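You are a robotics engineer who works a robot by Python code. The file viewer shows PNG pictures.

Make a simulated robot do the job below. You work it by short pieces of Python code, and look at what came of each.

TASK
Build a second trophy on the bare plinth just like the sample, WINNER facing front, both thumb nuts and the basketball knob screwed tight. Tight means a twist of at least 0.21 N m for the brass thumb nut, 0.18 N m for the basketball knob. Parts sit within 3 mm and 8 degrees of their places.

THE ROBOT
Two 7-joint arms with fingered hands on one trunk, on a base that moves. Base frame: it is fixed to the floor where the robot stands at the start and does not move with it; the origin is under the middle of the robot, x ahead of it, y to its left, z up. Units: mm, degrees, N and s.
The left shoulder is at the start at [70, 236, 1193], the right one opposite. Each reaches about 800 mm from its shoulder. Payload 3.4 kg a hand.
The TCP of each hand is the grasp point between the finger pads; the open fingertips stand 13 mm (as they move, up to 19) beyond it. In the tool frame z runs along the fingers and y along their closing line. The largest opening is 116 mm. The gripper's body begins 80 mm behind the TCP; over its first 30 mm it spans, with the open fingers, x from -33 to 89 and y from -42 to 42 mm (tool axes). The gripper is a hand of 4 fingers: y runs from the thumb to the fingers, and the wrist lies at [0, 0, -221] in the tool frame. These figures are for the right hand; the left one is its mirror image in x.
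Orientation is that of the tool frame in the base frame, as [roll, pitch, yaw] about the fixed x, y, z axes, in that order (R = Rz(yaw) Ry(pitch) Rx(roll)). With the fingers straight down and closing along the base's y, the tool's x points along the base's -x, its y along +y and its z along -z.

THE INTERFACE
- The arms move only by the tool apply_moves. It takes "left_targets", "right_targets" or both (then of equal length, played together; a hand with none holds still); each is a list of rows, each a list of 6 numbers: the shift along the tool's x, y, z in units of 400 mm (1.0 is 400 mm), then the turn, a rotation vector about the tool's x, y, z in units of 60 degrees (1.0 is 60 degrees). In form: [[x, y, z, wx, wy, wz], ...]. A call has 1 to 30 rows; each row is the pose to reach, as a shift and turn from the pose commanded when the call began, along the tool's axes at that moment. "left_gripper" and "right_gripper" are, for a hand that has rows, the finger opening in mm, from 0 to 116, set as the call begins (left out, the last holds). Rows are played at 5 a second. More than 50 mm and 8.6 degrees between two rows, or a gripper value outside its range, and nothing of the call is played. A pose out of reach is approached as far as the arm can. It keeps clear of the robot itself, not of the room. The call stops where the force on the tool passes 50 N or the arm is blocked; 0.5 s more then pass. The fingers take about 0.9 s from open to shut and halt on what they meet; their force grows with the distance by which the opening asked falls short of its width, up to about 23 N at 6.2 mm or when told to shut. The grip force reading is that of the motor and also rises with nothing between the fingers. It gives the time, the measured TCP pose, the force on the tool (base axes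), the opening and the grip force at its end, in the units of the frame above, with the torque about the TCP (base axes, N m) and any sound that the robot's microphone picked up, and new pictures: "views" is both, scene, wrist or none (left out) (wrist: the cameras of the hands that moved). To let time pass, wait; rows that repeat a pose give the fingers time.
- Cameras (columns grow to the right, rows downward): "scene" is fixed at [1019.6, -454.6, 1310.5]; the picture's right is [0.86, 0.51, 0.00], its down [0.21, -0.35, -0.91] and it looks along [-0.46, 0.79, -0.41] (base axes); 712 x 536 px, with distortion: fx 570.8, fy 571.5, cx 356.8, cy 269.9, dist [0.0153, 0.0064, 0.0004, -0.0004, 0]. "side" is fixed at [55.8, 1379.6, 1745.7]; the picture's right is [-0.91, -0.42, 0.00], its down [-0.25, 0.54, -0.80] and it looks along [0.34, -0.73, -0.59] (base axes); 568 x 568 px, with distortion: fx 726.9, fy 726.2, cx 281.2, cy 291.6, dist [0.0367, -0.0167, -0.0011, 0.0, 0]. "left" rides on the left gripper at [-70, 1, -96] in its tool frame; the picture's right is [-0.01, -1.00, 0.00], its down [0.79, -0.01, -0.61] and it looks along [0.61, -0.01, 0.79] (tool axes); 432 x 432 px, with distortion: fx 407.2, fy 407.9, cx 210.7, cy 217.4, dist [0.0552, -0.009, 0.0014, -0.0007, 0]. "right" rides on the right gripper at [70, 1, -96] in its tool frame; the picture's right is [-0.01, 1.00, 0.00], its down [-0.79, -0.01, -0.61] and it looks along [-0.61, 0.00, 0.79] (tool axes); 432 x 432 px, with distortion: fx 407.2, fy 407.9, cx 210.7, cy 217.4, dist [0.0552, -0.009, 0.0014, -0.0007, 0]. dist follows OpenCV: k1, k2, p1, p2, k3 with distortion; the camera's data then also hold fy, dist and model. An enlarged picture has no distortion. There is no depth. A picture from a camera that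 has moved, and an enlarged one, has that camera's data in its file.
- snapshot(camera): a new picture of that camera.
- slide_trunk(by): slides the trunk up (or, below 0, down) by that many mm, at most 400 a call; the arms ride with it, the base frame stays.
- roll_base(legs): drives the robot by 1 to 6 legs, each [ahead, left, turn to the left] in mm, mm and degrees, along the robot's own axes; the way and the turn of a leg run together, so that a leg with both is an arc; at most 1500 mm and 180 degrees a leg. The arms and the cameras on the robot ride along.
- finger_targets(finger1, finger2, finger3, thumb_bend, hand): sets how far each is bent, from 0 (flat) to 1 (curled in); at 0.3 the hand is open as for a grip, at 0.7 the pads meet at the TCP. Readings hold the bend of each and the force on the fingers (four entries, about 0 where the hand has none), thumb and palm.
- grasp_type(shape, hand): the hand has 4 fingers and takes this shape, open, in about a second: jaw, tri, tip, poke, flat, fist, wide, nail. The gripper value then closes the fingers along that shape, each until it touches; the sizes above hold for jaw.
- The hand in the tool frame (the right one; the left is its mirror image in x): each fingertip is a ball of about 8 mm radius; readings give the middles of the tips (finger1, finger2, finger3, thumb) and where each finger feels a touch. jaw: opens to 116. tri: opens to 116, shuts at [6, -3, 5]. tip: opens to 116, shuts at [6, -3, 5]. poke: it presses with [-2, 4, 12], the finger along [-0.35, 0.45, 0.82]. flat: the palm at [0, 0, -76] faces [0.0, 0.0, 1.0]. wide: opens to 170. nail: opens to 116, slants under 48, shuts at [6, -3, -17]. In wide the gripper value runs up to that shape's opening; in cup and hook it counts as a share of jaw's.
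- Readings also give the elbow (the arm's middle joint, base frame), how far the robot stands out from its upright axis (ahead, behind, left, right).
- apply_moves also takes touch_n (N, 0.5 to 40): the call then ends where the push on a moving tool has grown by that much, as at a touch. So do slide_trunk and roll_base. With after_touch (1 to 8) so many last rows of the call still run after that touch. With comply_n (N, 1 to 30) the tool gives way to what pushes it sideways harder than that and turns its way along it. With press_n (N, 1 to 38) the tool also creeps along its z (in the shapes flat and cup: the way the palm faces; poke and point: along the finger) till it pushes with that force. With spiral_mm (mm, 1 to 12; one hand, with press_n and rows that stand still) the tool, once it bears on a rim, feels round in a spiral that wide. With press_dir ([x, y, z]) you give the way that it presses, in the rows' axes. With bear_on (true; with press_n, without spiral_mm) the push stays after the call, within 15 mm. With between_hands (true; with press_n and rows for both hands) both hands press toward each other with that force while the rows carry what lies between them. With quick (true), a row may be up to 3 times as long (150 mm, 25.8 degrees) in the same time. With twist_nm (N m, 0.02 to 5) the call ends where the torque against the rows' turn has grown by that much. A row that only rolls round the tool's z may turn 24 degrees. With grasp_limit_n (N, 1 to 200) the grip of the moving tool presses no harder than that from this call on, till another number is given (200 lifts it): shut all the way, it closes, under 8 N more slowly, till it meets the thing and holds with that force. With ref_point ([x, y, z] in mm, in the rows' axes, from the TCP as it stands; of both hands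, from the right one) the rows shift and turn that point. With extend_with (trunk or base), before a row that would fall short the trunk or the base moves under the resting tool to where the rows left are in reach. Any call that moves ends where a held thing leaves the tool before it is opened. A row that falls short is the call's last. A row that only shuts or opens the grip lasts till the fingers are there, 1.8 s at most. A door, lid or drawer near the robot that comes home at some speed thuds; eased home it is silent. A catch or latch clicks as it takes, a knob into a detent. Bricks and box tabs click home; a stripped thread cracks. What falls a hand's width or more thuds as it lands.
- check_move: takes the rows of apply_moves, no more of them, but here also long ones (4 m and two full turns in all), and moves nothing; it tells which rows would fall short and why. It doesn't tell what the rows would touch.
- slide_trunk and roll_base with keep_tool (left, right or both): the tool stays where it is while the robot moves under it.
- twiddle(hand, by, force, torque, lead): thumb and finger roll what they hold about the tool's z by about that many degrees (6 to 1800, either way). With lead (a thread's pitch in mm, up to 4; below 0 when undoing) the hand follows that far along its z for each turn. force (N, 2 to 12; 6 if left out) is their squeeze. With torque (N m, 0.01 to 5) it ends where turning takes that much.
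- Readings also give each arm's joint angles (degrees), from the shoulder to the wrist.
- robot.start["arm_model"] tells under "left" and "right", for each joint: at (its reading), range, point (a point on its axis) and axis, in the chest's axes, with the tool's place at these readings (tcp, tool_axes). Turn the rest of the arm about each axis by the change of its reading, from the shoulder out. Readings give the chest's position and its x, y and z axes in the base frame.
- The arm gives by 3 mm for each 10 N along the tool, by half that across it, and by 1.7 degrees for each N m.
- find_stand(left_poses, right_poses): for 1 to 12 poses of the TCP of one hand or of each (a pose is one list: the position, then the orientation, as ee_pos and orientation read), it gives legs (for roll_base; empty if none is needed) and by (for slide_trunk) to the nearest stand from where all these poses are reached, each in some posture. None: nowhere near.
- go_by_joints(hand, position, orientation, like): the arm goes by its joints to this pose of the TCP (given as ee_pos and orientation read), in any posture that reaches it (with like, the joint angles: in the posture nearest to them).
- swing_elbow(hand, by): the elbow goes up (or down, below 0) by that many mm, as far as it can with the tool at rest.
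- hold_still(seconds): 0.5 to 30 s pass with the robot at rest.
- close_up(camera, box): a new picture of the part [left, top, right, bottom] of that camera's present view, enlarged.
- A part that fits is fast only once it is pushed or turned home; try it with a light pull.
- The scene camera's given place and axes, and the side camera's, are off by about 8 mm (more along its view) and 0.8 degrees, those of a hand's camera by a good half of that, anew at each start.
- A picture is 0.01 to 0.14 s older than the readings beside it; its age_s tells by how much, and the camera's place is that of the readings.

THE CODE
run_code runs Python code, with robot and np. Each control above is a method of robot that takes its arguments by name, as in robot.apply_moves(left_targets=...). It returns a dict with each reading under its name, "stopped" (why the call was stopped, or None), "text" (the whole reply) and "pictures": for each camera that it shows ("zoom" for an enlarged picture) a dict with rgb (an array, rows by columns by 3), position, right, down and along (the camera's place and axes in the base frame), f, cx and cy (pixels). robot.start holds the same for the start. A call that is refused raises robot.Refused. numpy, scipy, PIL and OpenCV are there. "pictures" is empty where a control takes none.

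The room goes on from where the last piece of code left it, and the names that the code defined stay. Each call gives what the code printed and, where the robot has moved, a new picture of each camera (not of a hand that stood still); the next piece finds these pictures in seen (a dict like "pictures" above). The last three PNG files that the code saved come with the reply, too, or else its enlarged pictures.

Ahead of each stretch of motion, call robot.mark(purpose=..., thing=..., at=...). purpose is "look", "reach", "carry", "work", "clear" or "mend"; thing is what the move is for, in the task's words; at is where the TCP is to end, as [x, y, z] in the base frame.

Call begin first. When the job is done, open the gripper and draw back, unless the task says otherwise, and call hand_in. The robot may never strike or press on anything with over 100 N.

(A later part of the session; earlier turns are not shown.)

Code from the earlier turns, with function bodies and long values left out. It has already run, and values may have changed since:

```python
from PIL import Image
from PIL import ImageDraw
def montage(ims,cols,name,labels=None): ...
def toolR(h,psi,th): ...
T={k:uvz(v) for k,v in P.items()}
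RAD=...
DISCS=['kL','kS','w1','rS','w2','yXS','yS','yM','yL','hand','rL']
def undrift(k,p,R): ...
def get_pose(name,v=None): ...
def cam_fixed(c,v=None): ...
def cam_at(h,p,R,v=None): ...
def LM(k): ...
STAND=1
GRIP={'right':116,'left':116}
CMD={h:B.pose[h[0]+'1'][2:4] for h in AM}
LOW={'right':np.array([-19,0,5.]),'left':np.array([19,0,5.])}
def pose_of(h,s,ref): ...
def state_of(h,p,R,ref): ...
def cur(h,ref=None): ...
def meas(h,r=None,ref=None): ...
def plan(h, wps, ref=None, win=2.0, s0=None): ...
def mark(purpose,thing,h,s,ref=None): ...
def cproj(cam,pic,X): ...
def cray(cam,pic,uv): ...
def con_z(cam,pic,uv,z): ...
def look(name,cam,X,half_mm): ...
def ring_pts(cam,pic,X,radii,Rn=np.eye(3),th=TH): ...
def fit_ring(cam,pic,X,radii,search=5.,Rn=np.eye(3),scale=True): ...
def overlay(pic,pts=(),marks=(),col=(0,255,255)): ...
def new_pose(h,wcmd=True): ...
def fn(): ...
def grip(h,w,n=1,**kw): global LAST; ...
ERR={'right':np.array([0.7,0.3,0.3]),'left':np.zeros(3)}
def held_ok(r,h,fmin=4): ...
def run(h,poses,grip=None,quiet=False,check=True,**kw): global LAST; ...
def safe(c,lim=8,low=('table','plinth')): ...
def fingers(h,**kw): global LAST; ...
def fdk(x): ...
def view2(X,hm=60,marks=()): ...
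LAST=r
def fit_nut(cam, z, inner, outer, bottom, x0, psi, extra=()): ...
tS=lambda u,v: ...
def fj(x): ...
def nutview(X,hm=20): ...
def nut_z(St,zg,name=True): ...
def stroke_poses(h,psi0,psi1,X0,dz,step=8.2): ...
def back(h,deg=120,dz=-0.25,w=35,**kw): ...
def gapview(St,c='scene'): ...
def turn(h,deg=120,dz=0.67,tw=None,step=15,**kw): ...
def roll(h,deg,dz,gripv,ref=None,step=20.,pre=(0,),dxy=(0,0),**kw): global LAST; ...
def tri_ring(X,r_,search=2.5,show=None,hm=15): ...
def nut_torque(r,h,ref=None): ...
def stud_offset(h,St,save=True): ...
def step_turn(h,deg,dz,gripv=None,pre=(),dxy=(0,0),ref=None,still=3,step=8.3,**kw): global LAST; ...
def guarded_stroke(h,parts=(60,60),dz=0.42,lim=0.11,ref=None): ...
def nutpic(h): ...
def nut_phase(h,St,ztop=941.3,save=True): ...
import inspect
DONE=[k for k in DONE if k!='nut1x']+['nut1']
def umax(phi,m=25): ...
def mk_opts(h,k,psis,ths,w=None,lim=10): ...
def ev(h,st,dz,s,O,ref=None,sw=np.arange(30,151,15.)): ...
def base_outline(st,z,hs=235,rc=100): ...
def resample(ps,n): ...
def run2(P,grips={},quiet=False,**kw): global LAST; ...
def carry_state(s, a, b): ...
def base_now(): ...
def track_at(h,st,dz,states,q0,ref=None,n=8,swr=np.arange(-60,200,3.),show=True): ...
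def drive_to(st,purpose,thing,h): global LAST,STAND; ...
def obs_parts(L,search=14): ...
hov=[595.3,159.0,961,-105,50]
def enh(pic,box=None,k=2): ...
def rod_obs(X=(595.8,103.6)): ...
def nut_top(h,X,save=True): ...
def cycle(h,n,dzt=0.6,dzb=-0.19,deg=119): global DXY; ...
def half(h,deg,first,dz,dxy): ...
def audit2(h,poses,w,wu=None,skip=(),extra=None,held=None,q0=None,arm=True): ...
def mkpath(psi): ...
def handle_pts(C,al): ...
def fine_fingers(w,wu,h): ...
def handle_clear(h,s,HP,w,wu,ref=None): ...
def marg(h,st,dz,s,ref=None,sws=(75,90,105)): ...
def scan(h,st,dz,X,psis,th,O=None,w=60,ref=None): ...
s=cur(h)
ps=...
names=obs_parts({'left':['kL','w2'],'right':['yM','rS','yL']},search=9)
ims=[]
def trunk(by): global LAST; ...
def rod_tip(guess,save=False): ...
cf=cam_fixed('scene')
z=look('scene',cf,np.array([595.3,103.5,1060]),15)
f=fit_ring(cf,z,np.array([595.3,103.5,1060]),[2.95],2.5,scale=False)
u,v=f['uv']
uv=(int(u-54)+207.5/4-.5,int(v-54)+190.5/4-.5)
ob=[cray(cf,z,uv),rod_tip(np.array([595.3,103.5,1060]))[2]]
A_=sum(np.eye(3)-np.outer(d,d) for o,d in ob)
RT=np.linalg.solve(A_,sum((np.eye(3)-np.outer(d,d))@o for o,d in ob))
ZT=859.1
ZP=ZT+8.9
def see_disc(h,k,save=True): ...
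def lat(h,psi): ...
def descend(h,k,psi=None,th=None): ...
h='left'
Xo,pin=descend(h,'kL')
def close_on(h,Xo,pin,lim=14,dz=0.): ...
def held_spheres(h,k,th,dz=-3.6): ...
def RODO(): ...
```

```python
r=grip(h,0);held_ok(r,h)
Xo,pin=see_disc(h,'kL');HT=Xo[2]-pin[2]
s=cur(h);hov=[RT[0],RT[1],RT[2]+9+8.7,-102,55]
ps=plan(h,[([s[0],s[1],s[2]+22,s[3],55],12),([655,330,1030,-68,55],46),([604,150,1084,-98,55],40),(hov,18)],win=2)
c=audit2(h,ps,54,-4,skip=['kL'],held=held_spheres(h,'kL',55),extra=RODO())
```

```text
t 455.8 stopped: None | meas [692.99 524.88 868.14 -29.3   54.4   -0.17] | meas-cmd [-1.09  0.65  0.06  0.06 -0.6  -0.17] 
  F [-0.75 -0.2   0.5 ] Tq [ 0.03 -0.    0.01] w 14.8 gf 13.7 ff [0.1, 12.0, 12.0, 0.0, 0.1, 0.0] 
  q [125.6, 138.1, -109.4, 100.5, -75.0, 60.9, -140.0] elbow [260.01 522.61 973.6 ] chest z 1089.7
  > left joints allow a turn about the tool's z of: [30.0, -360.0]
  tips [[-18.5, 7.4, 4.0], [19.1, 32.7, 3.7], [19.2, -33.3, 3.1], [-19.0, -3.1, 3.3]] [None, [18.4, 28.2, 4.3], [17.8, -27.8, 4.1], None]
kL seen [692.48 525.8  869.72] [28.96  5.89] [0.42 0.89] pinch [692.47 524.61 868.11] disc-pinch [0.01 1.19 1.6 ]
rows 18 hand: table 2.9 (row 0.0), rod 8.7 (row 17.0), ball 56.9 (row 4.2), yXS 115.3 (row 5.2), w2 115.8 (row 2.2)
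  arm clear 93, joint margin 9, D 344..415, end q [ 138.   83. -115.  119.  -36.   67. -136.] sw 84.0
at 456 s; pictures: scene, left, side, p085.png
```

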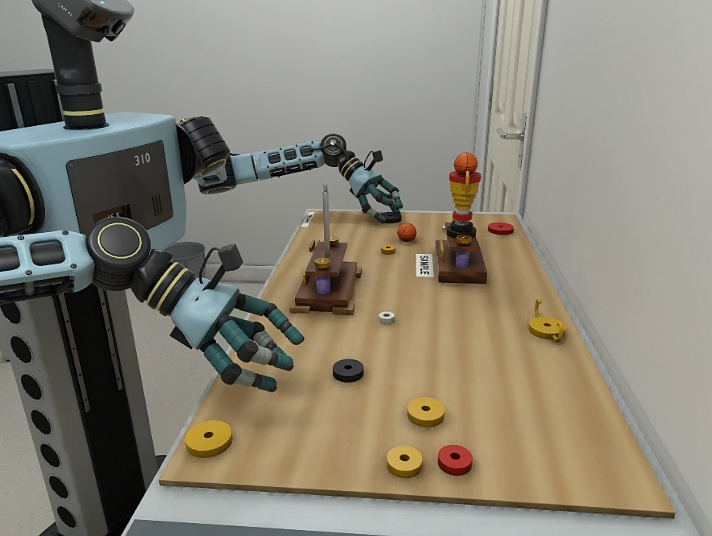

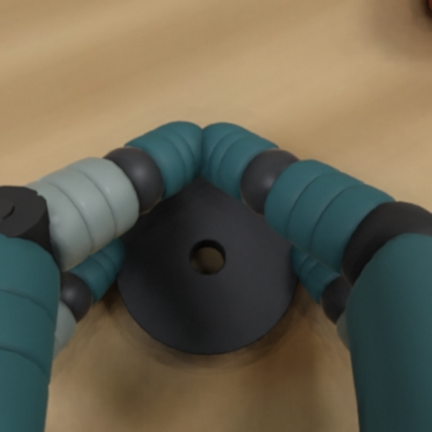

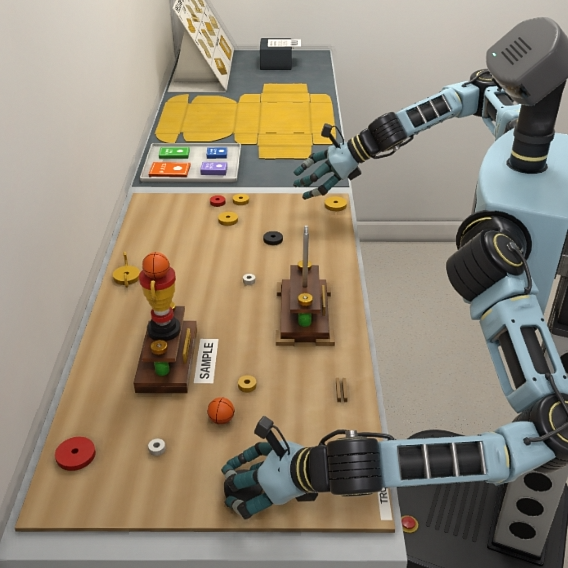

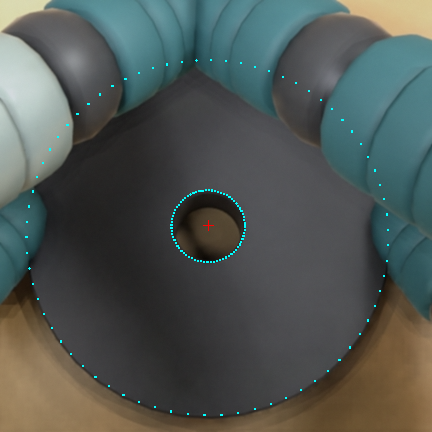

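```python
def hole_view(h,k,HT,rh=5.45,n=1):
    nm,pic=new_pose(h);pt,Rt=get_pose(nm);cam=cam_at(h,pt,Rt);pin=pt+Rt@LOW[h];Xg=pin+np.r_[lat(h,cur(h)[3]),HT]
    z=look(h,cam,Xg,RAD[k]+5);f=fit_ring(cam,z,Xg,[RAD[k],rh],3,scale=False);Xt=con_z(cam,z,f['uv'],Xg[2])
    z2=look(h,cam,Xt-[0,0,6],10);f2=fit_ring(cam,z2,Xt,[rh],0.8,scale=False);Xt2=con_z(cam,z2,f2['uv'],Xg[2]);Xb=Xt2-[0,0,10.6]
    ft=fit_ring(cam,z2,np.r_[Xb[:2],RT[2]],[2.95],4,scale=False);Xs=con_z(cam,z2,ft['uv'],RT[2])
    print('pinch',pin,'top',Xt,f['radii'],f['ok'],'hole',Xt2,f2['radii'],'\ntip',Xs,ft['radii'],ft['ok'],'tip-bottom',Xs-Xb)
    im=enh(z2,None,2);d=ImageDraw.Draw(im)
    for P_,col in((f2['pts'],(0,255,0)),(ring_pts(cam,z2,Xb,[f2['radii'][0]])[0],(0,255,255)),(ft['pts'],(255,0,0))):
        for u,v in P_[::2]: u,v=(u+.5)*2,(v+.5)*2;d.ellipse([u-1.2,v-1.2,u+1.2,v+1.2],fill=col)
    ims=[overlay(z,f['pts'],[f['uv']])]
    cf=cam_fixed('scene');zz=look('scene',cf,Xb,42);u,v=cproj(cf,zz,Xb);ims.append(overlay(zz,np.concatenate([ring_pts(cf,zz,Xt,[RAD[k]])[0][::2],ring_pts(cf,zz,Xb,[RAD[k]])[0][::2]])).crop((int(u-144),int(v-144),int(u+144),int(v+144))).resize((432,432),Image.LANCZOS))
    M=Image.new('RGB',(1296,864));M.paste(im,(0,0));M.paste(ims[0],(864,0));M.paste(ims[1],(864,432));M.save(fn())
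    return dict(cam=cam,z2=z2,Xt=Xt2,Xb=Xb,Xs=Xs,pin=pin,ok=ft['ok'][0],r=ft['radii'][0])
c.pop('table');safe(c,6);mark('carry','large black disc',h,[RT[0],RT[1],936,-102,55])
r=run(h,ps);held_ok(r,h)
m=hole_view(h,'kL',1.8,5.8)
```

```text
t 460.7 stopped: None | meas [ 594.87  104.84 1077.93 -102.2    55.3    -0.51] | meas-cmd [ 0.04  1.71 -0.71 -0.2   0.3  -0.51] 
  F [-0.18  0.08  0.8 ] Tq [ 0.03 -0.    0.01] w 14.8 gf 14.2 ff [0.0, 11.8, 11.8, 0.0, 0.0, 0.1] 
  q [128.4, 84.1, -104.3, 118.9, -36.7, 67.8, -134.5] elbow [ 467.08  509.61 1118.3 ] chest z 1090.6
  > left joints allow a turn about the tool's z of: [40.0, -310.0]
pinch [ 595.23  104.5  1078.07] top [ 596.32  104.49 1079.87] [29.29  5.72] [0.43 0.78] hole [ 596.25  104.54 1079.87] [5.73] 
tip [ 595.55  102.84 1060.94] [2.93] [1.] tip-bottom [-0.7  -1.69 -8.32]
at 461 s; pictures: scene, left, side, p086.png
```

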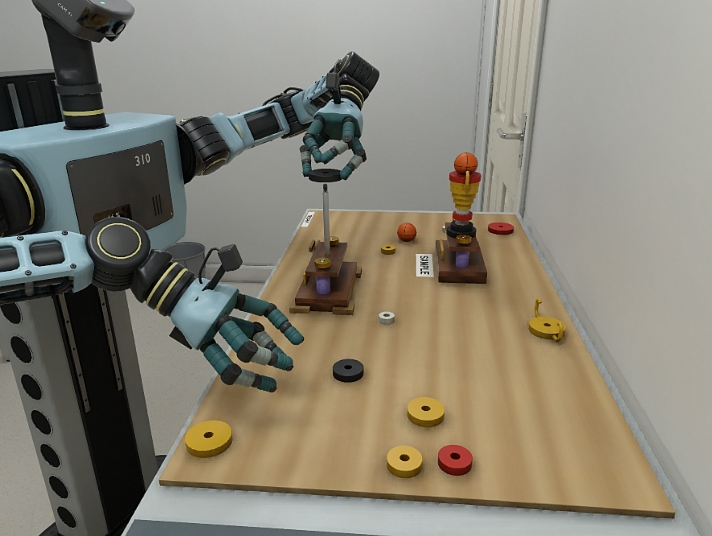

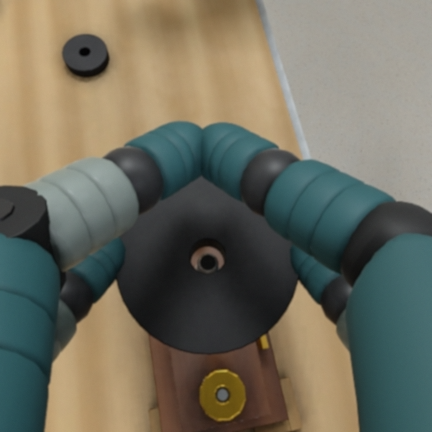

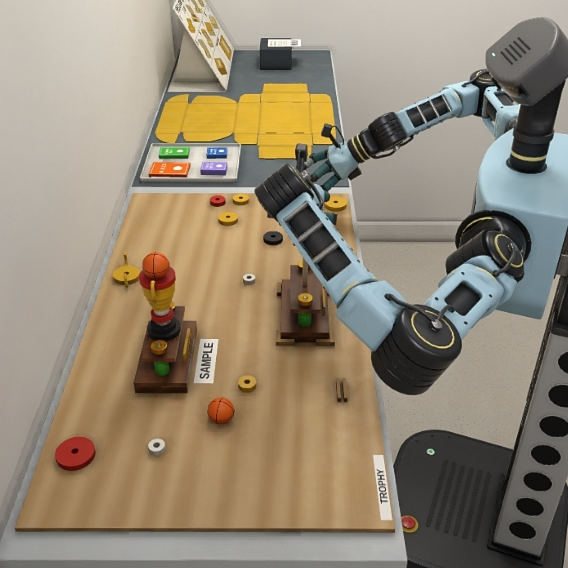

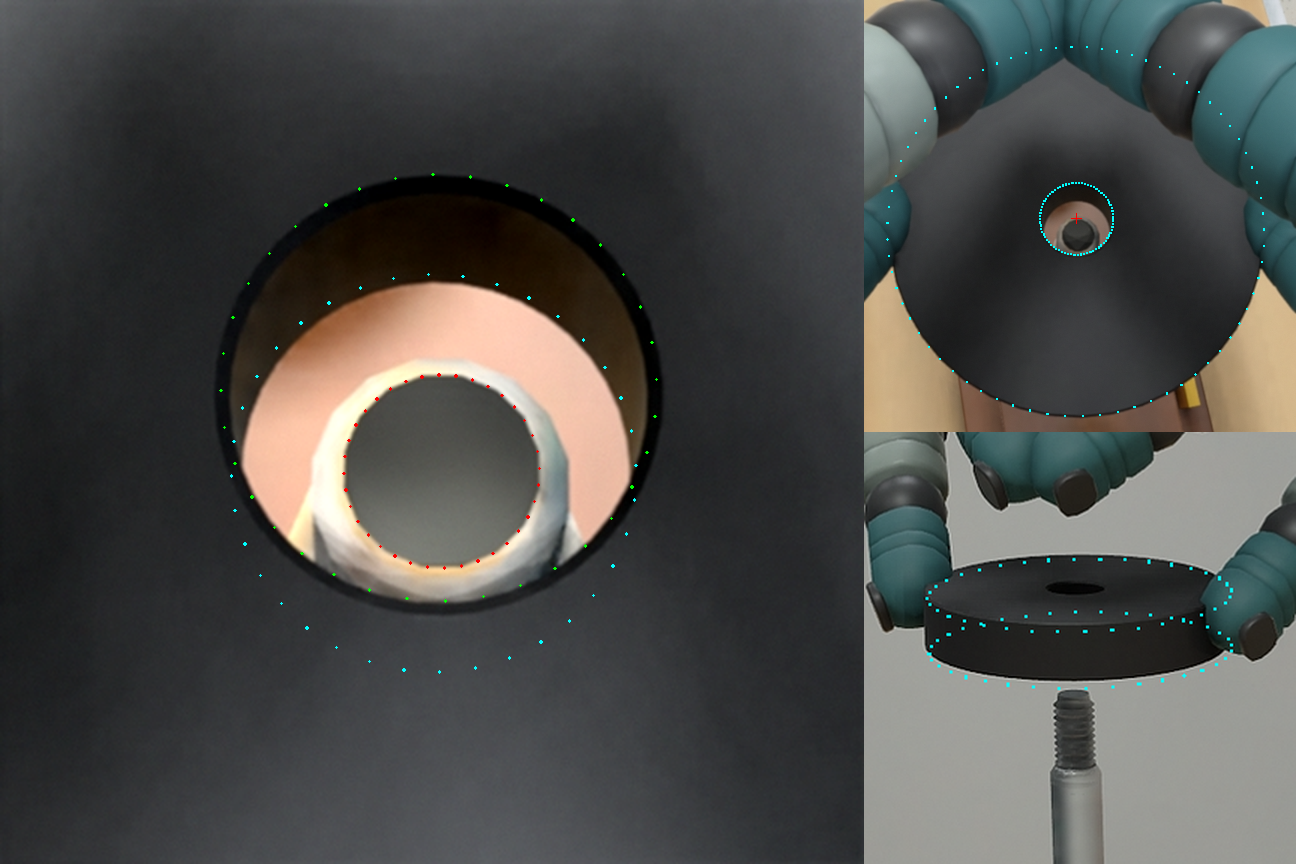

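```python
def slide_down(h,k,m,zseat,dxy=None,w=None,touch=7):
    s=cur(h);d=(m['Xs']-m['Xb'])[:2] if dxy is None else np.array(dxy);a=s.copy();a[:2]+=d;a[2]-=min(max(m['Xb'][2]-m['Xs'][2]-4,0),4);b=a.copy();b[2]=s[2]-(m['Xb'][2]-zseat)
    ps=plan(h,[(a,4),(b,5.2)],win=0.6)
    if len(ps)>30: ps=plan(h,[(a,4),(b,6)],win=0.6)
    c=audit2(h,ps,2*RAD[k]-7,-4,skip=[k,'stack','handles'],extra={'rod':('c',b[0]+lat(h,b[3])[0],b[1]+lat(h,b[3])[1],5,RT[2])})
    r=run(h,ps,touch_n=touch);print('left to go %.1f'%(cur(h)[2]-b[2]));GOAL[h]=b;return r
GOAL={}
def stack_view(z=960,hm=60):
    ims=[]
    for c in('scene','side'):
        cf=cam_fixed(c);ims.append(Image.fromarray(look(c,cf,np.array([RT[0],RT[1],z]),hm)['rgb']))
    montage(ims,2,fn())
r=slide_down(h,'kL',m,927.0,dxy=(-0.67,-1.55));stack_view(950,45)
```

```text
rows 29 hand: deck 3.0 (row 28.0), rod 6.8 (row 10.2), sL 23.1 (row 28.0), sR 23.6 (row 28.0), plate 24.4 (row 28.0)
  arm clear 119, joint margin 19, D 317..343, end q [   3.   84.   -2.  125.  -51.   57. -147.] sw 84.0
t 469.4 stopped: None | meas [ 593.25  102.95  935.63 -101.95   55.3    -0.34] | meas-cmd [-0.92  1.37 -0.74  0.05  0.3  -0.34] 
  F [ 1.57 -1.61  1.7 ] Tq [-0.02 -0.08 -0.06] w 14.7 gf 14.3 ff [0.1, 13.4, 11.1, 0.0, 0.0, 0.1] 
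  q [111.2, 90.1, -112.8, 126.0, -44.8, 53.3, -150.9] elbow [ 446.45  523.82 1087.7 ] chest z 1090.6
  > left joints allow a turn about the tool's z of: [20.0, -320.0]
left to go 0.0
at 469 s; pictures: scene, left, side, p087.png
```

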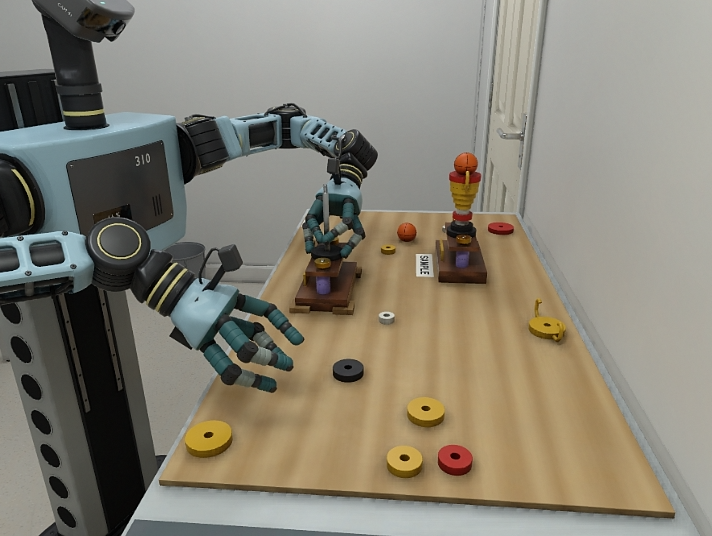

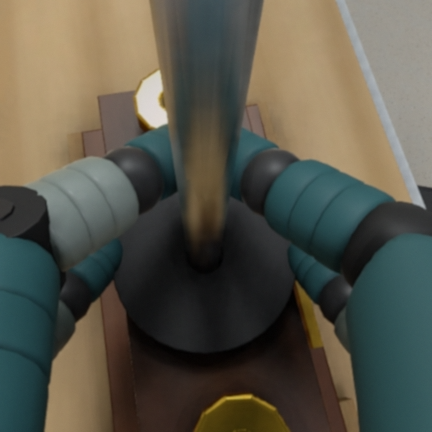

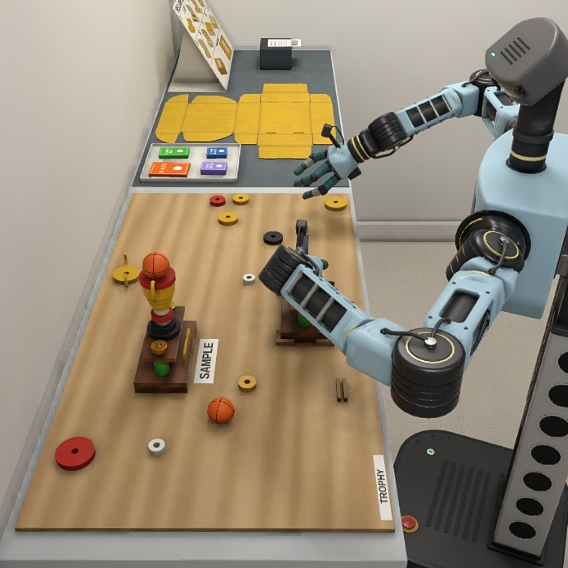

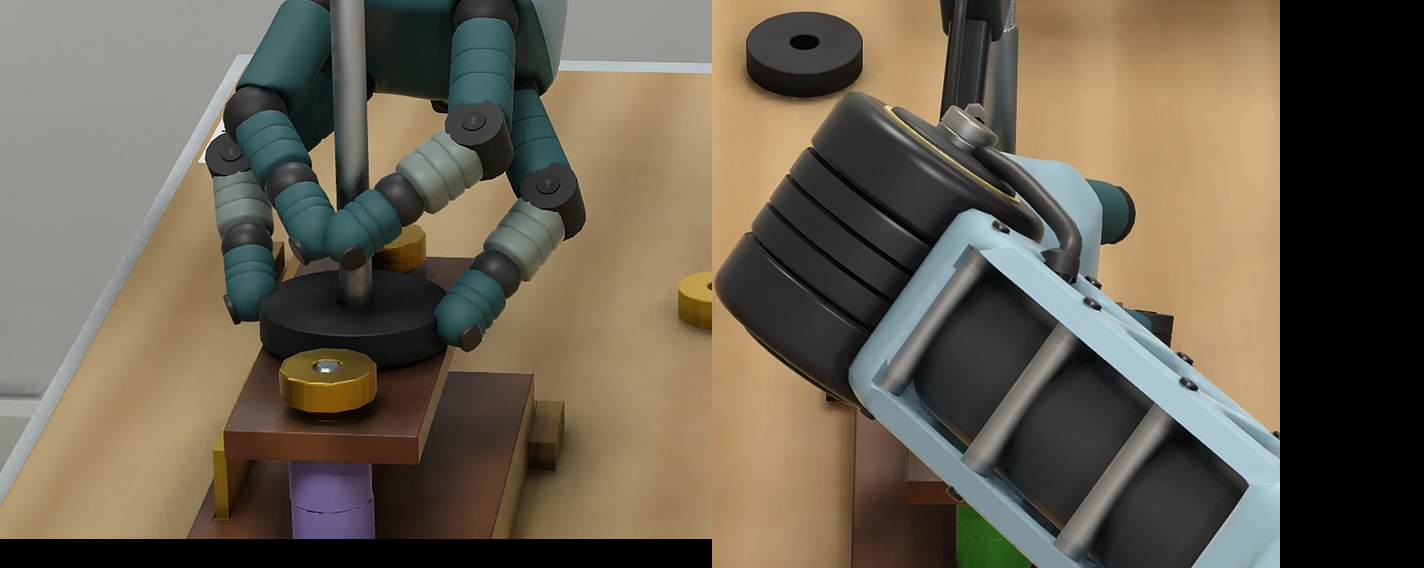

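```python
def release(h,k,w=None,backd=62,rise=18,nstill=3,extra=None):
    s=cur(h);w=w or 2*RAD[k]+12;a=np.array([np.cos(np.radians(s[3])),np.sin(np.radians(s[3])),0,0,0,0]);e=s-backd*a+[0,0,rise,0,0,0]
    ps=[pose_of(h,s+[0,0,0.15*(i+1),0,0,0],LOW[h]) for i in range(nstill)]+plan(h,[(s-14*a+[0,0,5,0,0,0],10),(e,26)],win=1.2)
    O={'rod':('c',s[0],s[1],5,RT[2]),'stk':('c',s[0],s[1],RAD[k],s[2]+2)};O.update(extra or {})
    c=audit2(h,ps,w,skip=[k,'stack','handles'],extra=O);assert c['rod']>4 and c['stk']>2
    mark('clear',NAMES[k],h,e);r=run(h,ps,grip=w,quiet=True);print('t',r['time_s'],r['stopped'],r[h+'_wrist_force']);DONE.append(k);return r
NAMES=dict(kL='large black disc',kS='small black disc',w1='first white disc',rS='small red disc',w2='second white disc',yXS='smallest gold disc',yS='small gold disc',yM='middle gold disc',yL='large gold disc',hand='gold disc with handles',rL='large red disc',ball='basketball knob')
r=release(h,'kL')
X=T['w2'];hv=[X[0]-6,X[1]+2,915,-18,48]
ps=plan(h,[([660,260,975,-85,52],46),([790,410,960,-30,48],48),(hv,30)],win=2)
c=audit2(h,ps,70,extra=RODO());safe(c,10)
mark('reach',NAMES['w2'],h,hv);r=run(h,ps,grip=40)
stack_view(960,60)
```

```text
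rows 8 hand: stk 6.0 (row 0.0), deck 8.8 (row 0.0), rod 11.2 (row 0.0), sL 12.5 (row 5.8), plate 24.6 (row 0.0)
  arm clear 119, joint margin 5, D 317..336, end q [  40.  101.  -43.  121.  -31.   60. -166.] sw 99.0
t 472.2 None [-0.6, 0.8, -0.6]
rows 14 hand: sL 16.2 (row 0.0), deck 22.8 (row 0.0), ball 41.5 (row 13.0), w2 46.5 (row 13.0), stack 47.2 (row 0.0)
  arm clear 144, joint margin 18, D 338..432, end q [ 111.  105. -108.   95.  -90.   45.  -98.] sw 84.0
t 476.3 stopped: None | meas [826.54 452.34 912.97 -18.06  47.8   -0.27] | meas-cmd [-1.01  1.9  -2.03 -0.06 -0.2  -0.27] 
  F [0.39 0.37 0.4 ] Tq [-0.   -0.01  0.01] w 39.6 gf 0.2 ff [0.0, 0.1, 0.0, 0.0, 0.0, 0.0] 
  q [105.5, 105.4, -102.9, 96.1, -88.2, 44.8, -97.3] elbow [ 382.57  543.44 1070.3 ] chest z 1088.8
  > left joints allow a turn about the tool's z of: [70.0, -270.0]
at 476 s; pictures: scene, left, side, p088.png
```

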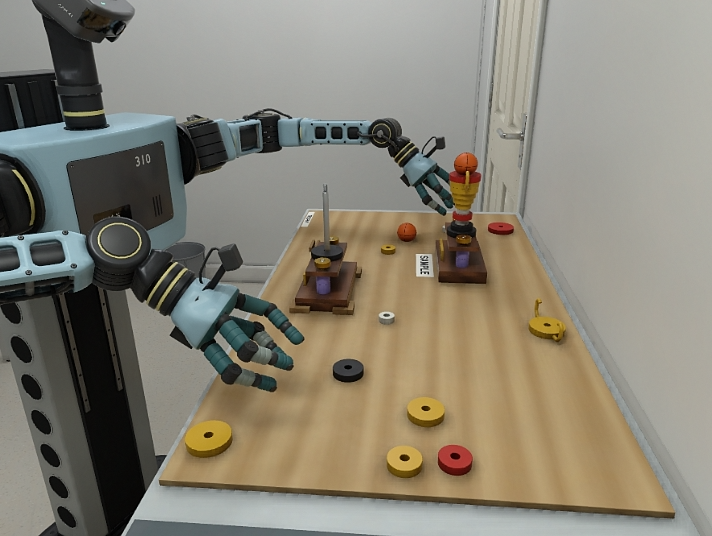

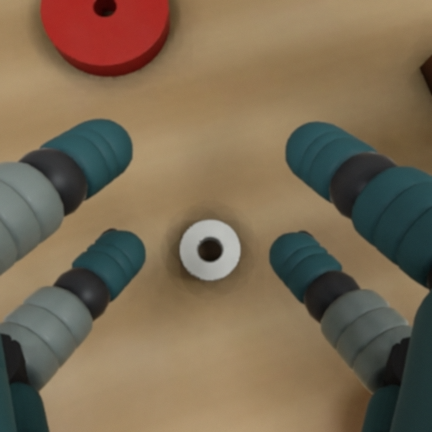

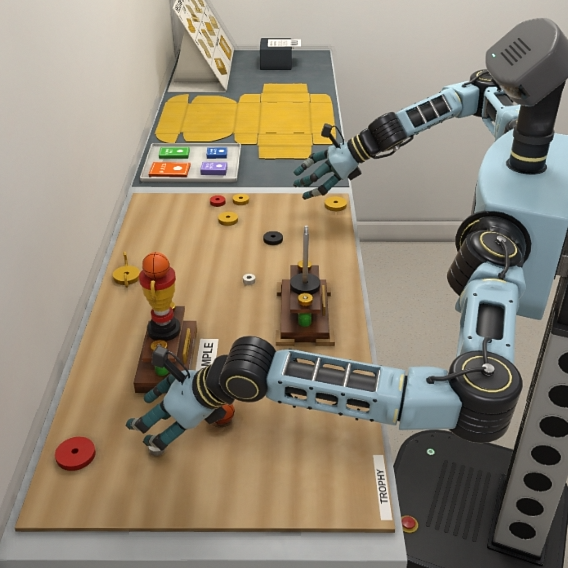

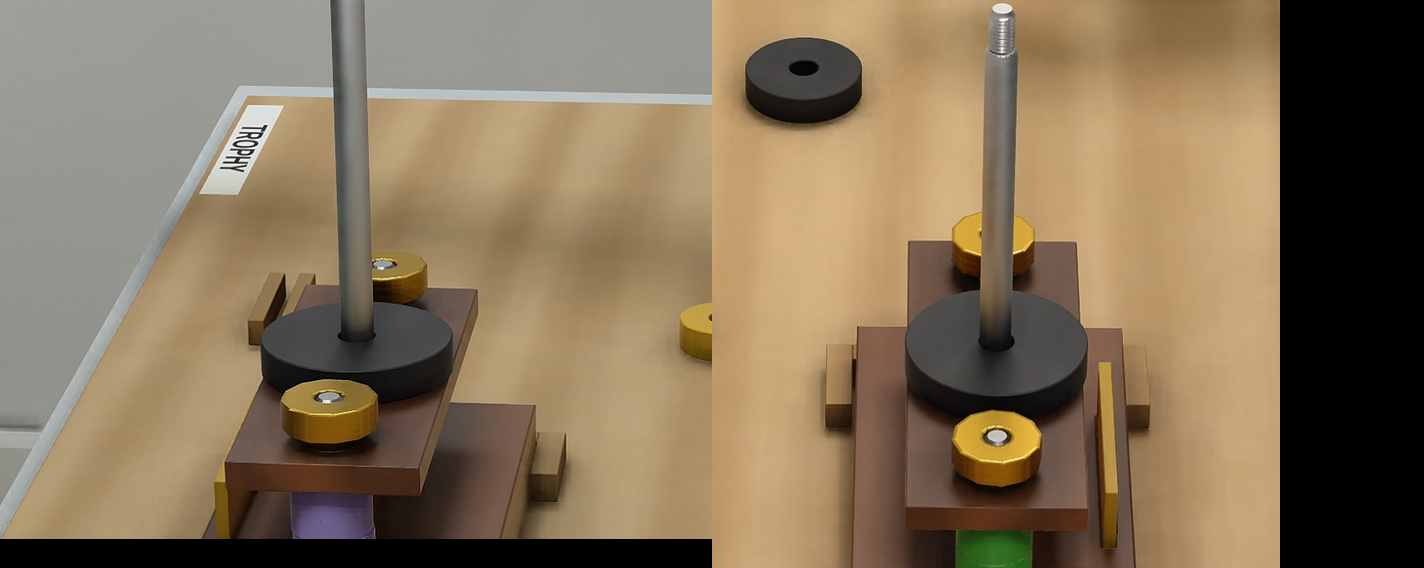

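```python
h='right';k='kS';X=T[k];hv=[X[0]-4,X[1]-4,912,45,55]
mark('reach',NAMES[k],h,[X[0],X[1],ZP,45,55])
r=robot.grasp_type(shape='jaw',hand=h);LAST=r;GRIP[h]=116
ps=plan(h,[([625,-215,925,22,55],16),(hv,14)],win=2);c=audit2(h,ps,116,extra=RODO());safe(c,10)
r=run(h,ps,grip=58);print(r['right_fingertips'])
assert abs(r['right_width']-58)<4
Xo,pin=descend(h,k)
```

```text
rows 12 hand: table 44.9 (row 11.0), kS 53.3 (row 11.0), yM 57.3 (row 11.0), yL 69.0 (row 0.0), yS 98.5 (row 6.8)
  arm clear 136, joint margin 13, D 292..415, end q [  86.   50.  -90.  100.  -70.   35. -119.] sw 90.0
t 480.2 stopped: None | meas [ 655.29 -171.51  912.25   45.32   55.2     0.06] | meas-cmd [-0.9   0.33  0.25  0.32  0.2   0.06] 
  F [ 0.08  0.4  -0.2 ] Tq [-0.01 -0.   -0.02] w 57.9 gf 0.1 ff [0.1, 0.0, 0.0, 0.0, 0.0, 0.0] 
  q [88.6, 50.3, -94.0, 100.9, -67.2, 33.5, -120.4] elbow [ 261.01 -412.21 1084.9 ] chest z 1091.4
  > right joints allow a turn about the tool's z of: [360.0, -50.0]
[[18.4, 36.8, 4.7], [-19.6, 36.0, 4.6], [-18.3, -37.3, 5.0], [18.5, -37.3, 4.5]]
kS seen [ 660.82 -167.98  869.69] [21.93  5.84] [0.92 1.  ] pinch [ 655.29 -171.58  912.54] disc-pinch [  5.53   3.59 -42.85]
rows 7 hand: table 0.4 (row 6.0), yM 59.7 (row 6.0), yL 76.7 (row 6.0), yS 97.4 (row 6.0), w1 114.2 (row 6.0)
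  arm clear 92, joint margin 44, D 416..425, end q [  84.   47.  -96.   97.  -68.   29. -124.] sw 93.0
t 483.1 stopped: None | meas [ 661.73 -168.29  868.07   45.32   55.      0.06] | meas-cmd [ 0.01 -0.05  0.61  0.32  0.    0.06] 
  F [ 0.08  0.4  -0.7 ] Tq [ 0.   -0.01  0.01] w 57.9 gf 0.2 ff [0.0, 0.0, 0.0, 0.0, 0.0, 0.1] 
  q [83.0, 47.8, -94.6, 97.7, -68.2, 29.9, -124.2] elbow [ 268.41 -408.37 1064.6 ] chest z 1091.4
  > right joints allow a turn about the tool's z of: [360.0, -50.0]
kS seen [ 660.64 -168.15  869.69] [21.84  5.82] [0.9 1. ] pinch [ 661.95 -168.07  867.48] disc-pinch [-1.31 -0.08  2.22]
at 483 s; pictures: scene, right, side, p089.png
```

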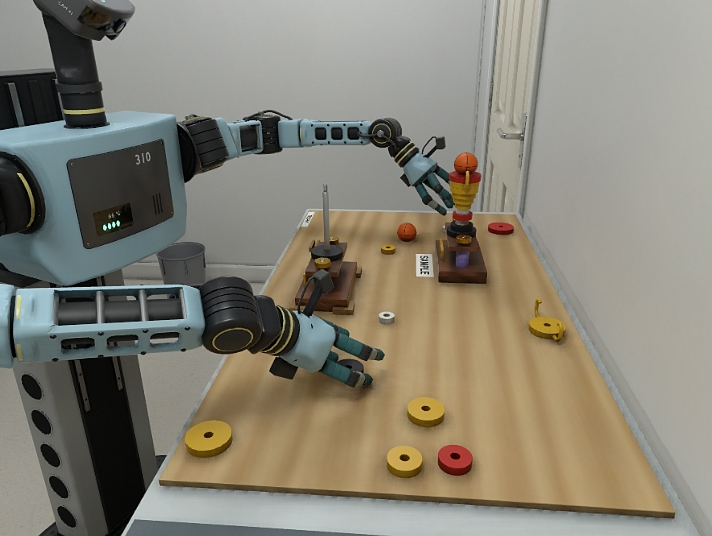

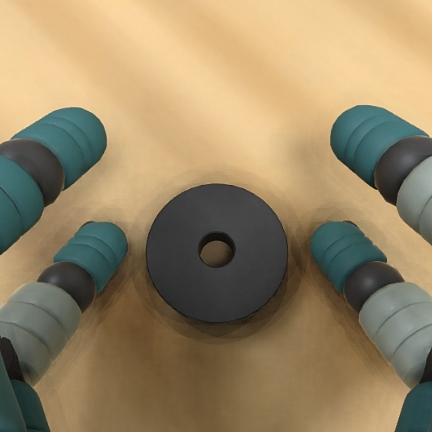

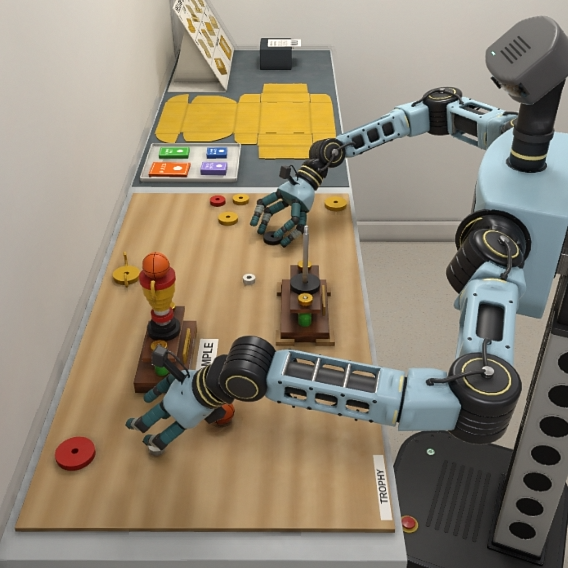

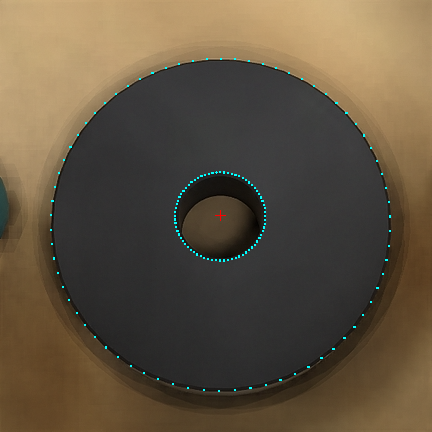

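```python
def close_on(h,Xo,pin,lim=14,dz=0.):
    s=cur(h);d=np.r_[(Xo-pin)[:2]-lat(h,s[3]),dz];n=int(np.ceil(GRIP[h]/7))+1
    ps=[pose_of(h,s+np.r_[d*min(1,0.8+0.2*i),0,0,0]+[0,0,0,0.08*i,0,0],LOW[h]) for i in range(n)]
    r=run(h,ps,grip=0,grasp_limit_n=lim,check=False,quiet=True)
    if min(r[h+'_finger forces'][1:3])<8: print('waiting',r[h+'_finger forces']);r=grip(h,0)
    print('t',r['time_s'],'ff',r[h+'_finger forces'],'F',r[h+'_wrist_force'],'tips',r[h+'_fingertips']);held_ok(r,h,8);return r
ZDECK=926.9;TK=10.75
def seat(k): return ZDECK+TK*DISCS.index(k)
def carry(h,k,psi,vias,HT,gap=7.5,lift=22):
    global RT
    Xr,ok,_=rod_tip(RT.copy())
    if ok[0]>0.8 and np.linalg.norm(Xr-RT)<3.5: RT=np.r_[Xr[:2],RT[2]]
    s=cur(h);th=s[4];hov=np.r_[RT[:2]-lat(h,psi)-ERR[h][:2],RT[2]+gap+10.6-HT-ERR[h][2],psi,th]
    ps=plan(h,[([s[0],s[1],s[2]+lift,s[3],th],12)]+[(list(v[:4])+[th],v[4]) for v in vias]+[(hov,18)],win=2)
    c=audit2(h,ps,2*RAD[k]-7,-4,skip=[k],held=held_spheres(h,k,th),extra=RODO());c.pop('table');safe(c,5)
    mark('carry',NAMES[k],h,[RT[0],RT[1],seat(k)+9,psi,th]);r=run(h,ps,quiet=True);held_ok(r,h);assert not r['stopped'];print('t',r['time_s'],'m-c',(meas(h)-cur(h)),'rod',RT,ok);return r
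ERR['right']=np.array([-0.3,0,0.3]);ERR['left']=np.array([0.,1.5,-0.6])
r=close_on(h,Xo,pin);Xo,pin=see_disc(h,k,save=False);HT=0.5*(Xo[2]-pin[2])+0.5*2.0
r=carry(h,k,72,[(625,-45,1040,62,46),(590,62,1084,70,36)],HT)
m=hole_view(h,k,HT,5.8)
```

```text
waiting [0.0, 7.3, 7.3, 0.1, 0.0, 0.0]
t 486.1 stopped: None | meas [ 660.44 -167.86  867.28   45.82   54.9     0.06] | meas-cmd [ 0.04  0.47 -0.18  0.1  -0.1   0.06] 
  F [-0.06 -0.85 -0.8 ] Tq [ 0.01 -0.05 -0.02] w 11.9 gf 14.7 ff [0.1, 12.4, 12.2, 0.0, 0.0, 0.0] 
  q [82.7, 47.9, -94.1, 97.6, -67.6, 30.5, -125.2] elbow [ 269.16 -407.95 1065.7 ] chest z 1091.4
  > right joints allow a turn about the tool's z of: [360.0, -50.0]
  tips [[18.0, 5.7, 4.3], [-19.4, 27.3, 4.5], [-19.1, -26.3, 3.9], [18.5, -4.9, 2.8]] [None, [-17.4, 22.6, 4.1], [-18.9, -20.9, 3.6], None]
t 486.1 ff [0.1, 12.4, 12.2, 0.0, 0.0, 0.0] F [0.3, -0.8, -0.8] tips [[18.0, 5.7, 4.3], [-19.4, 27.3, 4.5], [-19.1, -26.3, 3.9], [18.5, -4.9, 2.8]]
kS seen [ 661.06 -168.33  869.69] [21.82  5.81] [0.75 1.  ] pinch [ 660.57 -168.15  867.5 ] disc-pinch [ 0.49 -0.18  2.2 ]
rows 14 hand: table 2.5 (row 0.0), rod 6.7 (row 13.0), yM 62.7 (row 0.0), yL 77.7 (row 0.0), yS 102.9 (row 0.0)
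  arm clear 95, joint margin 38, D 409..435, end q [ 104.   15.  -82.   94.  -62.   47. -107.] sw 93.0
t 489.6 m-c [-1.14 -0.15  1.81  0.12  0.1   0.06] rod [ 594.83  103.39 1060.94] [1.]
pinch [ 594.06  103.52 1077.96] top [ 594.71  103.68 1080.06] [21.85  5.83] [0.85 0.83] hole [ 594.66  103.85 1080.06] [5.68] 
tip [ 594.3   103.06 1060.94] [2.95] [0.56] tip-bottom [-0.36 -0.79 -8.52]
at 490 s; pictures: scene, right, side, p090.png
```

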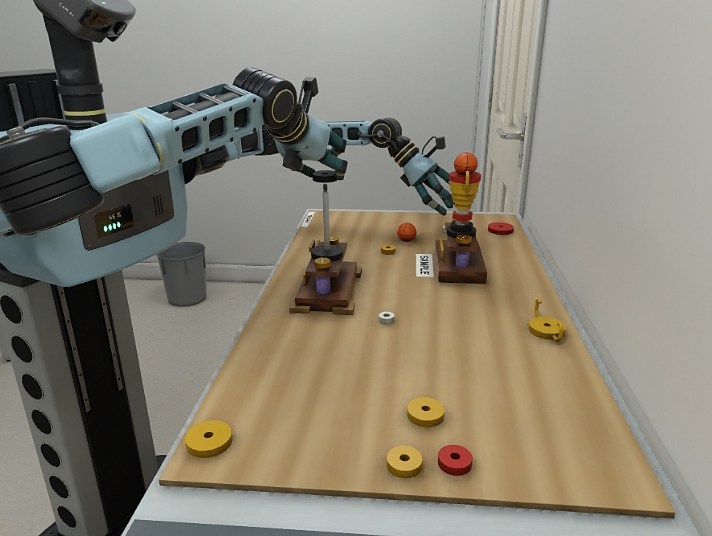

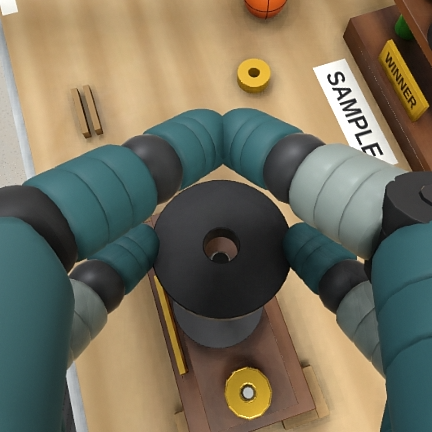

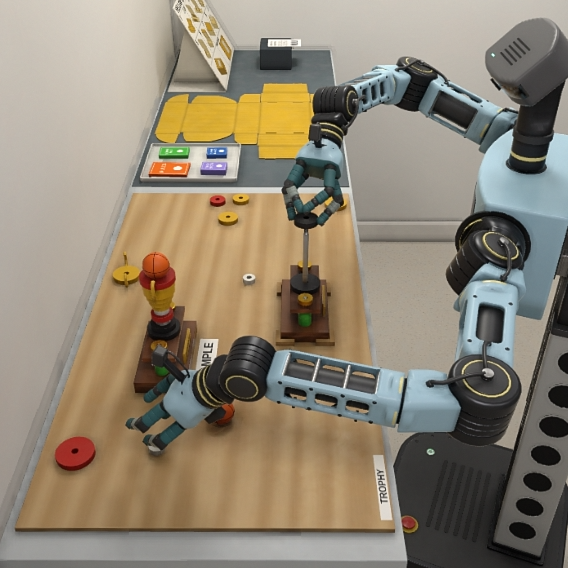

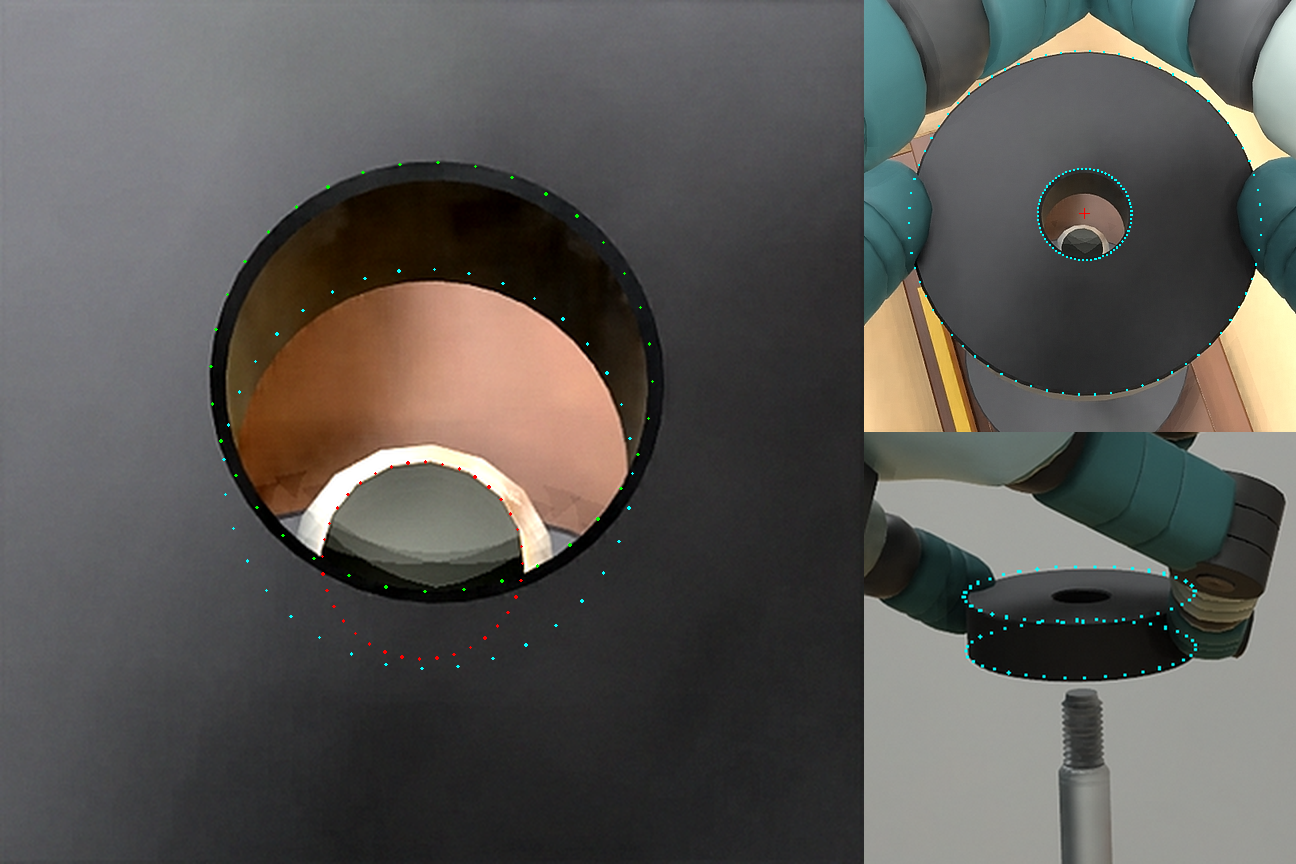

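```python
src=inspect.getsource(hole_view).replace("Xb=Xt2-[0,0,10.6]","Xb=(Xt if f['ok'][0]>0.6 else Xt2)-[0,0,10.6]");exec(src)
r=slide_down(h,k,m,seat(k)+0.1,dxy=(-0.4,-0.62));stack_view(955,45)
```

```text
rows 27 hand: rod 7.3 (row 10.0), deck 10.9 (row 26.0), sR 23.5 (row 26.0), sL 31.3 (row 26.0), plate 34.1 (row 26.0)
  arm clear 120, joint margin 39, D 414..435, end q [  95.   17.  -95.  100.  -69.   32. -111.] sw 96.0
t 497.9 stopped: None | meas [593.54 101.91 947.86  72.44  55.1    0.  ] | meas-cmd [-1.19 -0.86  2.92  0.44  0.1   0.  ] 
  F [-0.36  0.17  3.4 ] Tq [ 0.03  0.04 -0.02] w 11.8 gf 13.7 ff [0.0, 13.3, 14.7, 0.1, 0.1, 0.0] 
  q [97.0, 17.4, -96.3, 101.1, -66.5, 31.1, -111.8] elbow [ 375.3  -313.01 1120.2 ] chest z 1087.5
  > right joints allow a turn about the tool's z of: [360.0, -60.0]
left to go 0.0
at 498 s; pictures: scene, right, side, p091.png
```

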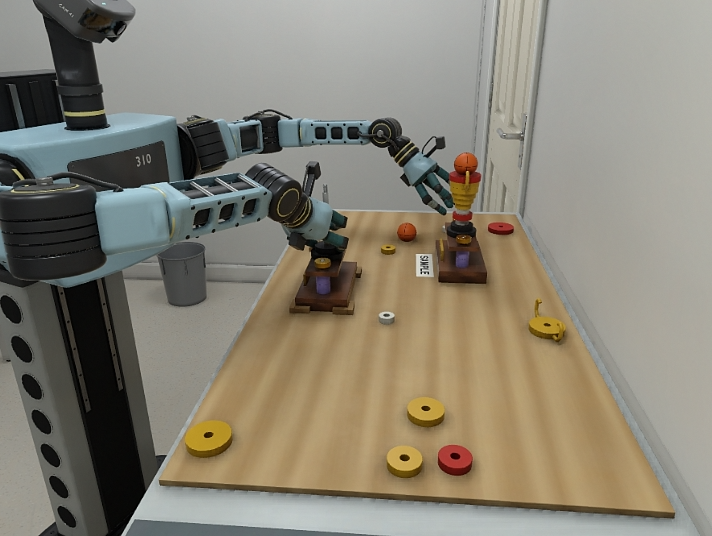

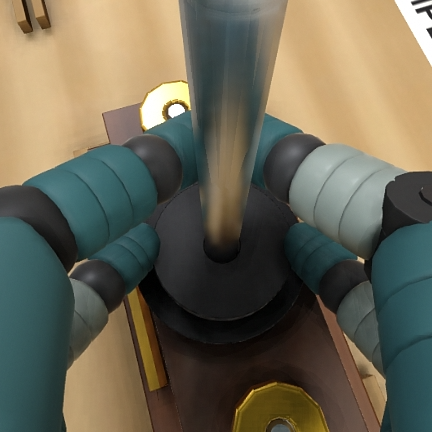

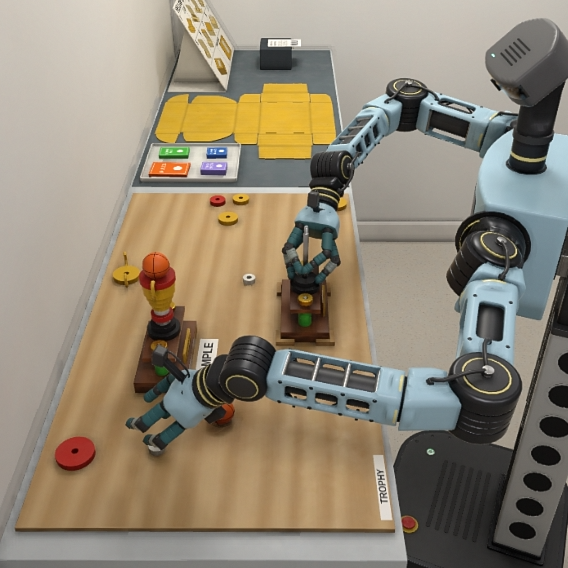

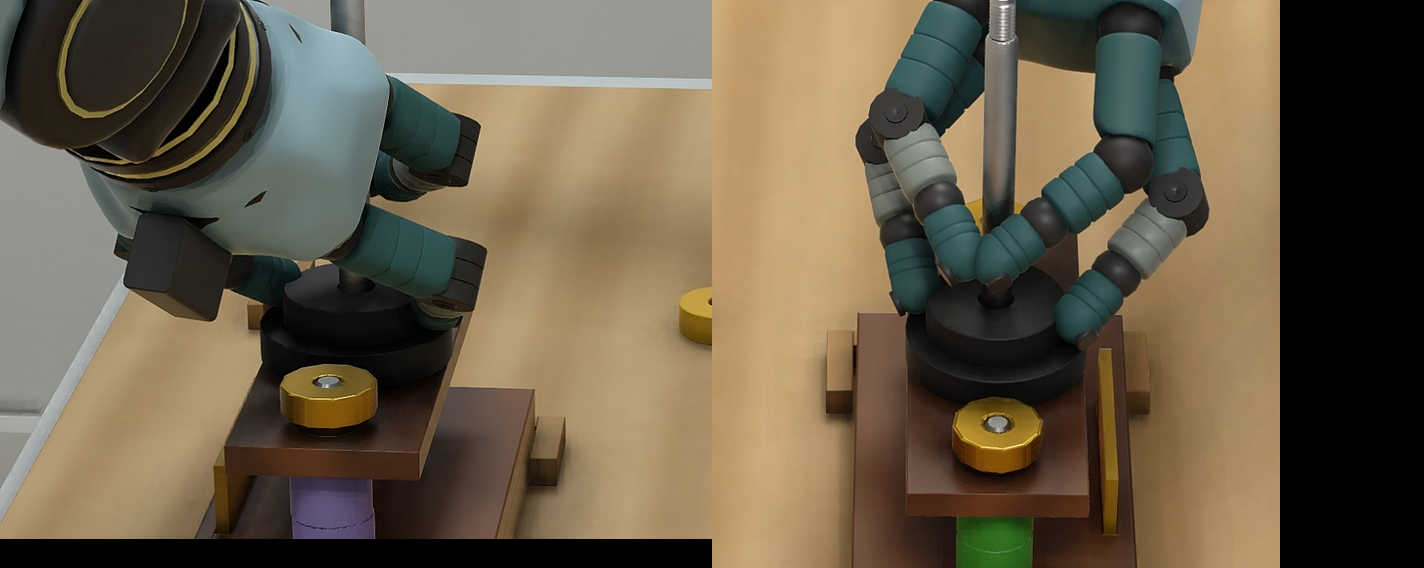

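```python
def reach(h,k,psi,th,vias,w=None,hz=45,extra=None):
    X=T[k];a=np.array([np.cos(np.radians(psi)),np.sin(np.radians(psi))]);hv=list(X[:2]-5*a)+[ZP+hz,psi,th];w=w or round(2*RAD[k]+14)
    ps=plan(h,[(list(v[:5]),v[5]) for v in vias]+[(hv,24)],win=2);c=audit2(h,ps,max(w,GRIP[h]),extra={**RODO(),**(extra or {})});safe(c,8)
    mark('reach',NAMES[k],h,[X[0],X[1],ZP,psi,th]);r=run(h,ps,grip=w,quiet=True);assert not r['stopped'];print('t',r['time_s'],'w',r[h+'_width'],r[h+'_fingertips'],'q',r[h+'_joint angles'])
    return abs(r[h+'_width']-w)<4
r=release(h,k)
k='w1';ok=reach(h,k,62,50,[(625,-15,970,68,53,26),(690,-25,945,62,50,26)])
if ok: Xo,pin=descend(h,k)
```

```text
rows 8 hand: stk 6.0 (row 0.0), sR 10.3 (row 5.5), deck 11.8 (row 0.0), rod 15.5 (row 0.0), plate 33.1 (row 0.0)
  arm clear 120, joint margin 36, D 386..415, end q [ 101.   29.  -97.  108.  -58.   33. -119.] sw 99.0
t 500.7 None [-0.3, 0.3, 0.5]
rows 10 hand: sR 18.2 (row 0.0), deck 29.6 (row 0.0), stack 37.8 (row 0.0), plinth 39.3 (row 9.0), rod 40.1 (row 0.2)
  arm clear 162, joint margin 36, D 387..490, end q [  91.   17.  -94.   76.  -61.   43. -128.] sw 93.0
t 503.1 w 40.3 [[18.9, 27.8, 4.9], [-19.8, 27.6, 5.3], [-19.5, -28.6, 4.6], [18.6, -28.0, 5.3]] q [90.0, 17.9, -92.8, 77.3, -61.6, 43.4, -127.4]
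w1 seen [707.56  -6.93 869.53] [12.93  5.41] [0.96 1.  ] pinch [703.98 -12.06 913.84] disc-pinch [  3.58   5.13 -44.31]
rows 7 hand: table 0.1 (row 6.0), plinth 17.3 (row 6.0), deck 27.0 (row 4.8), sR 46.2 (row 1.8), stack 69.0 (row 3.0)
  arm clear 116, joint margin 38, D 490..497, end q [  86.   15.  -96.   74.  -61.   39. -131.] sw 93.0
t 505.5 stopped: None | meas [707.28  -6.24 868.1   62.34  50.2    0.  ] | meas-cmd [-1.47  0.78  0.94  0.34  0.2   0.  ] 
  F [-0.03 -0.54  1.2 ] Tq [-0.01  0.    0.02] w 40.3 gf 0.1 ff [0.0, 0.5, 0.3, 0.0, 0.1, 0.0] 
  q [85.0, 15.8, -93.8, 74.5, -63.3, 40.3, -130.5] elbow [ 380.09 -304.1  1064.3 ] chest z 1089.9
  > right joints allow a turn about the tool's z of: [360.0, -40.0]
w1 seen [707.1   -7.73 869.53] [12.94  5.41] [0.83 1.  ] pinch [707.56  -6.25 868.05] disc-pinch [-0.46 -1.48  1.49]
at 505 s; pictures: scene, right, side, p092.png
```

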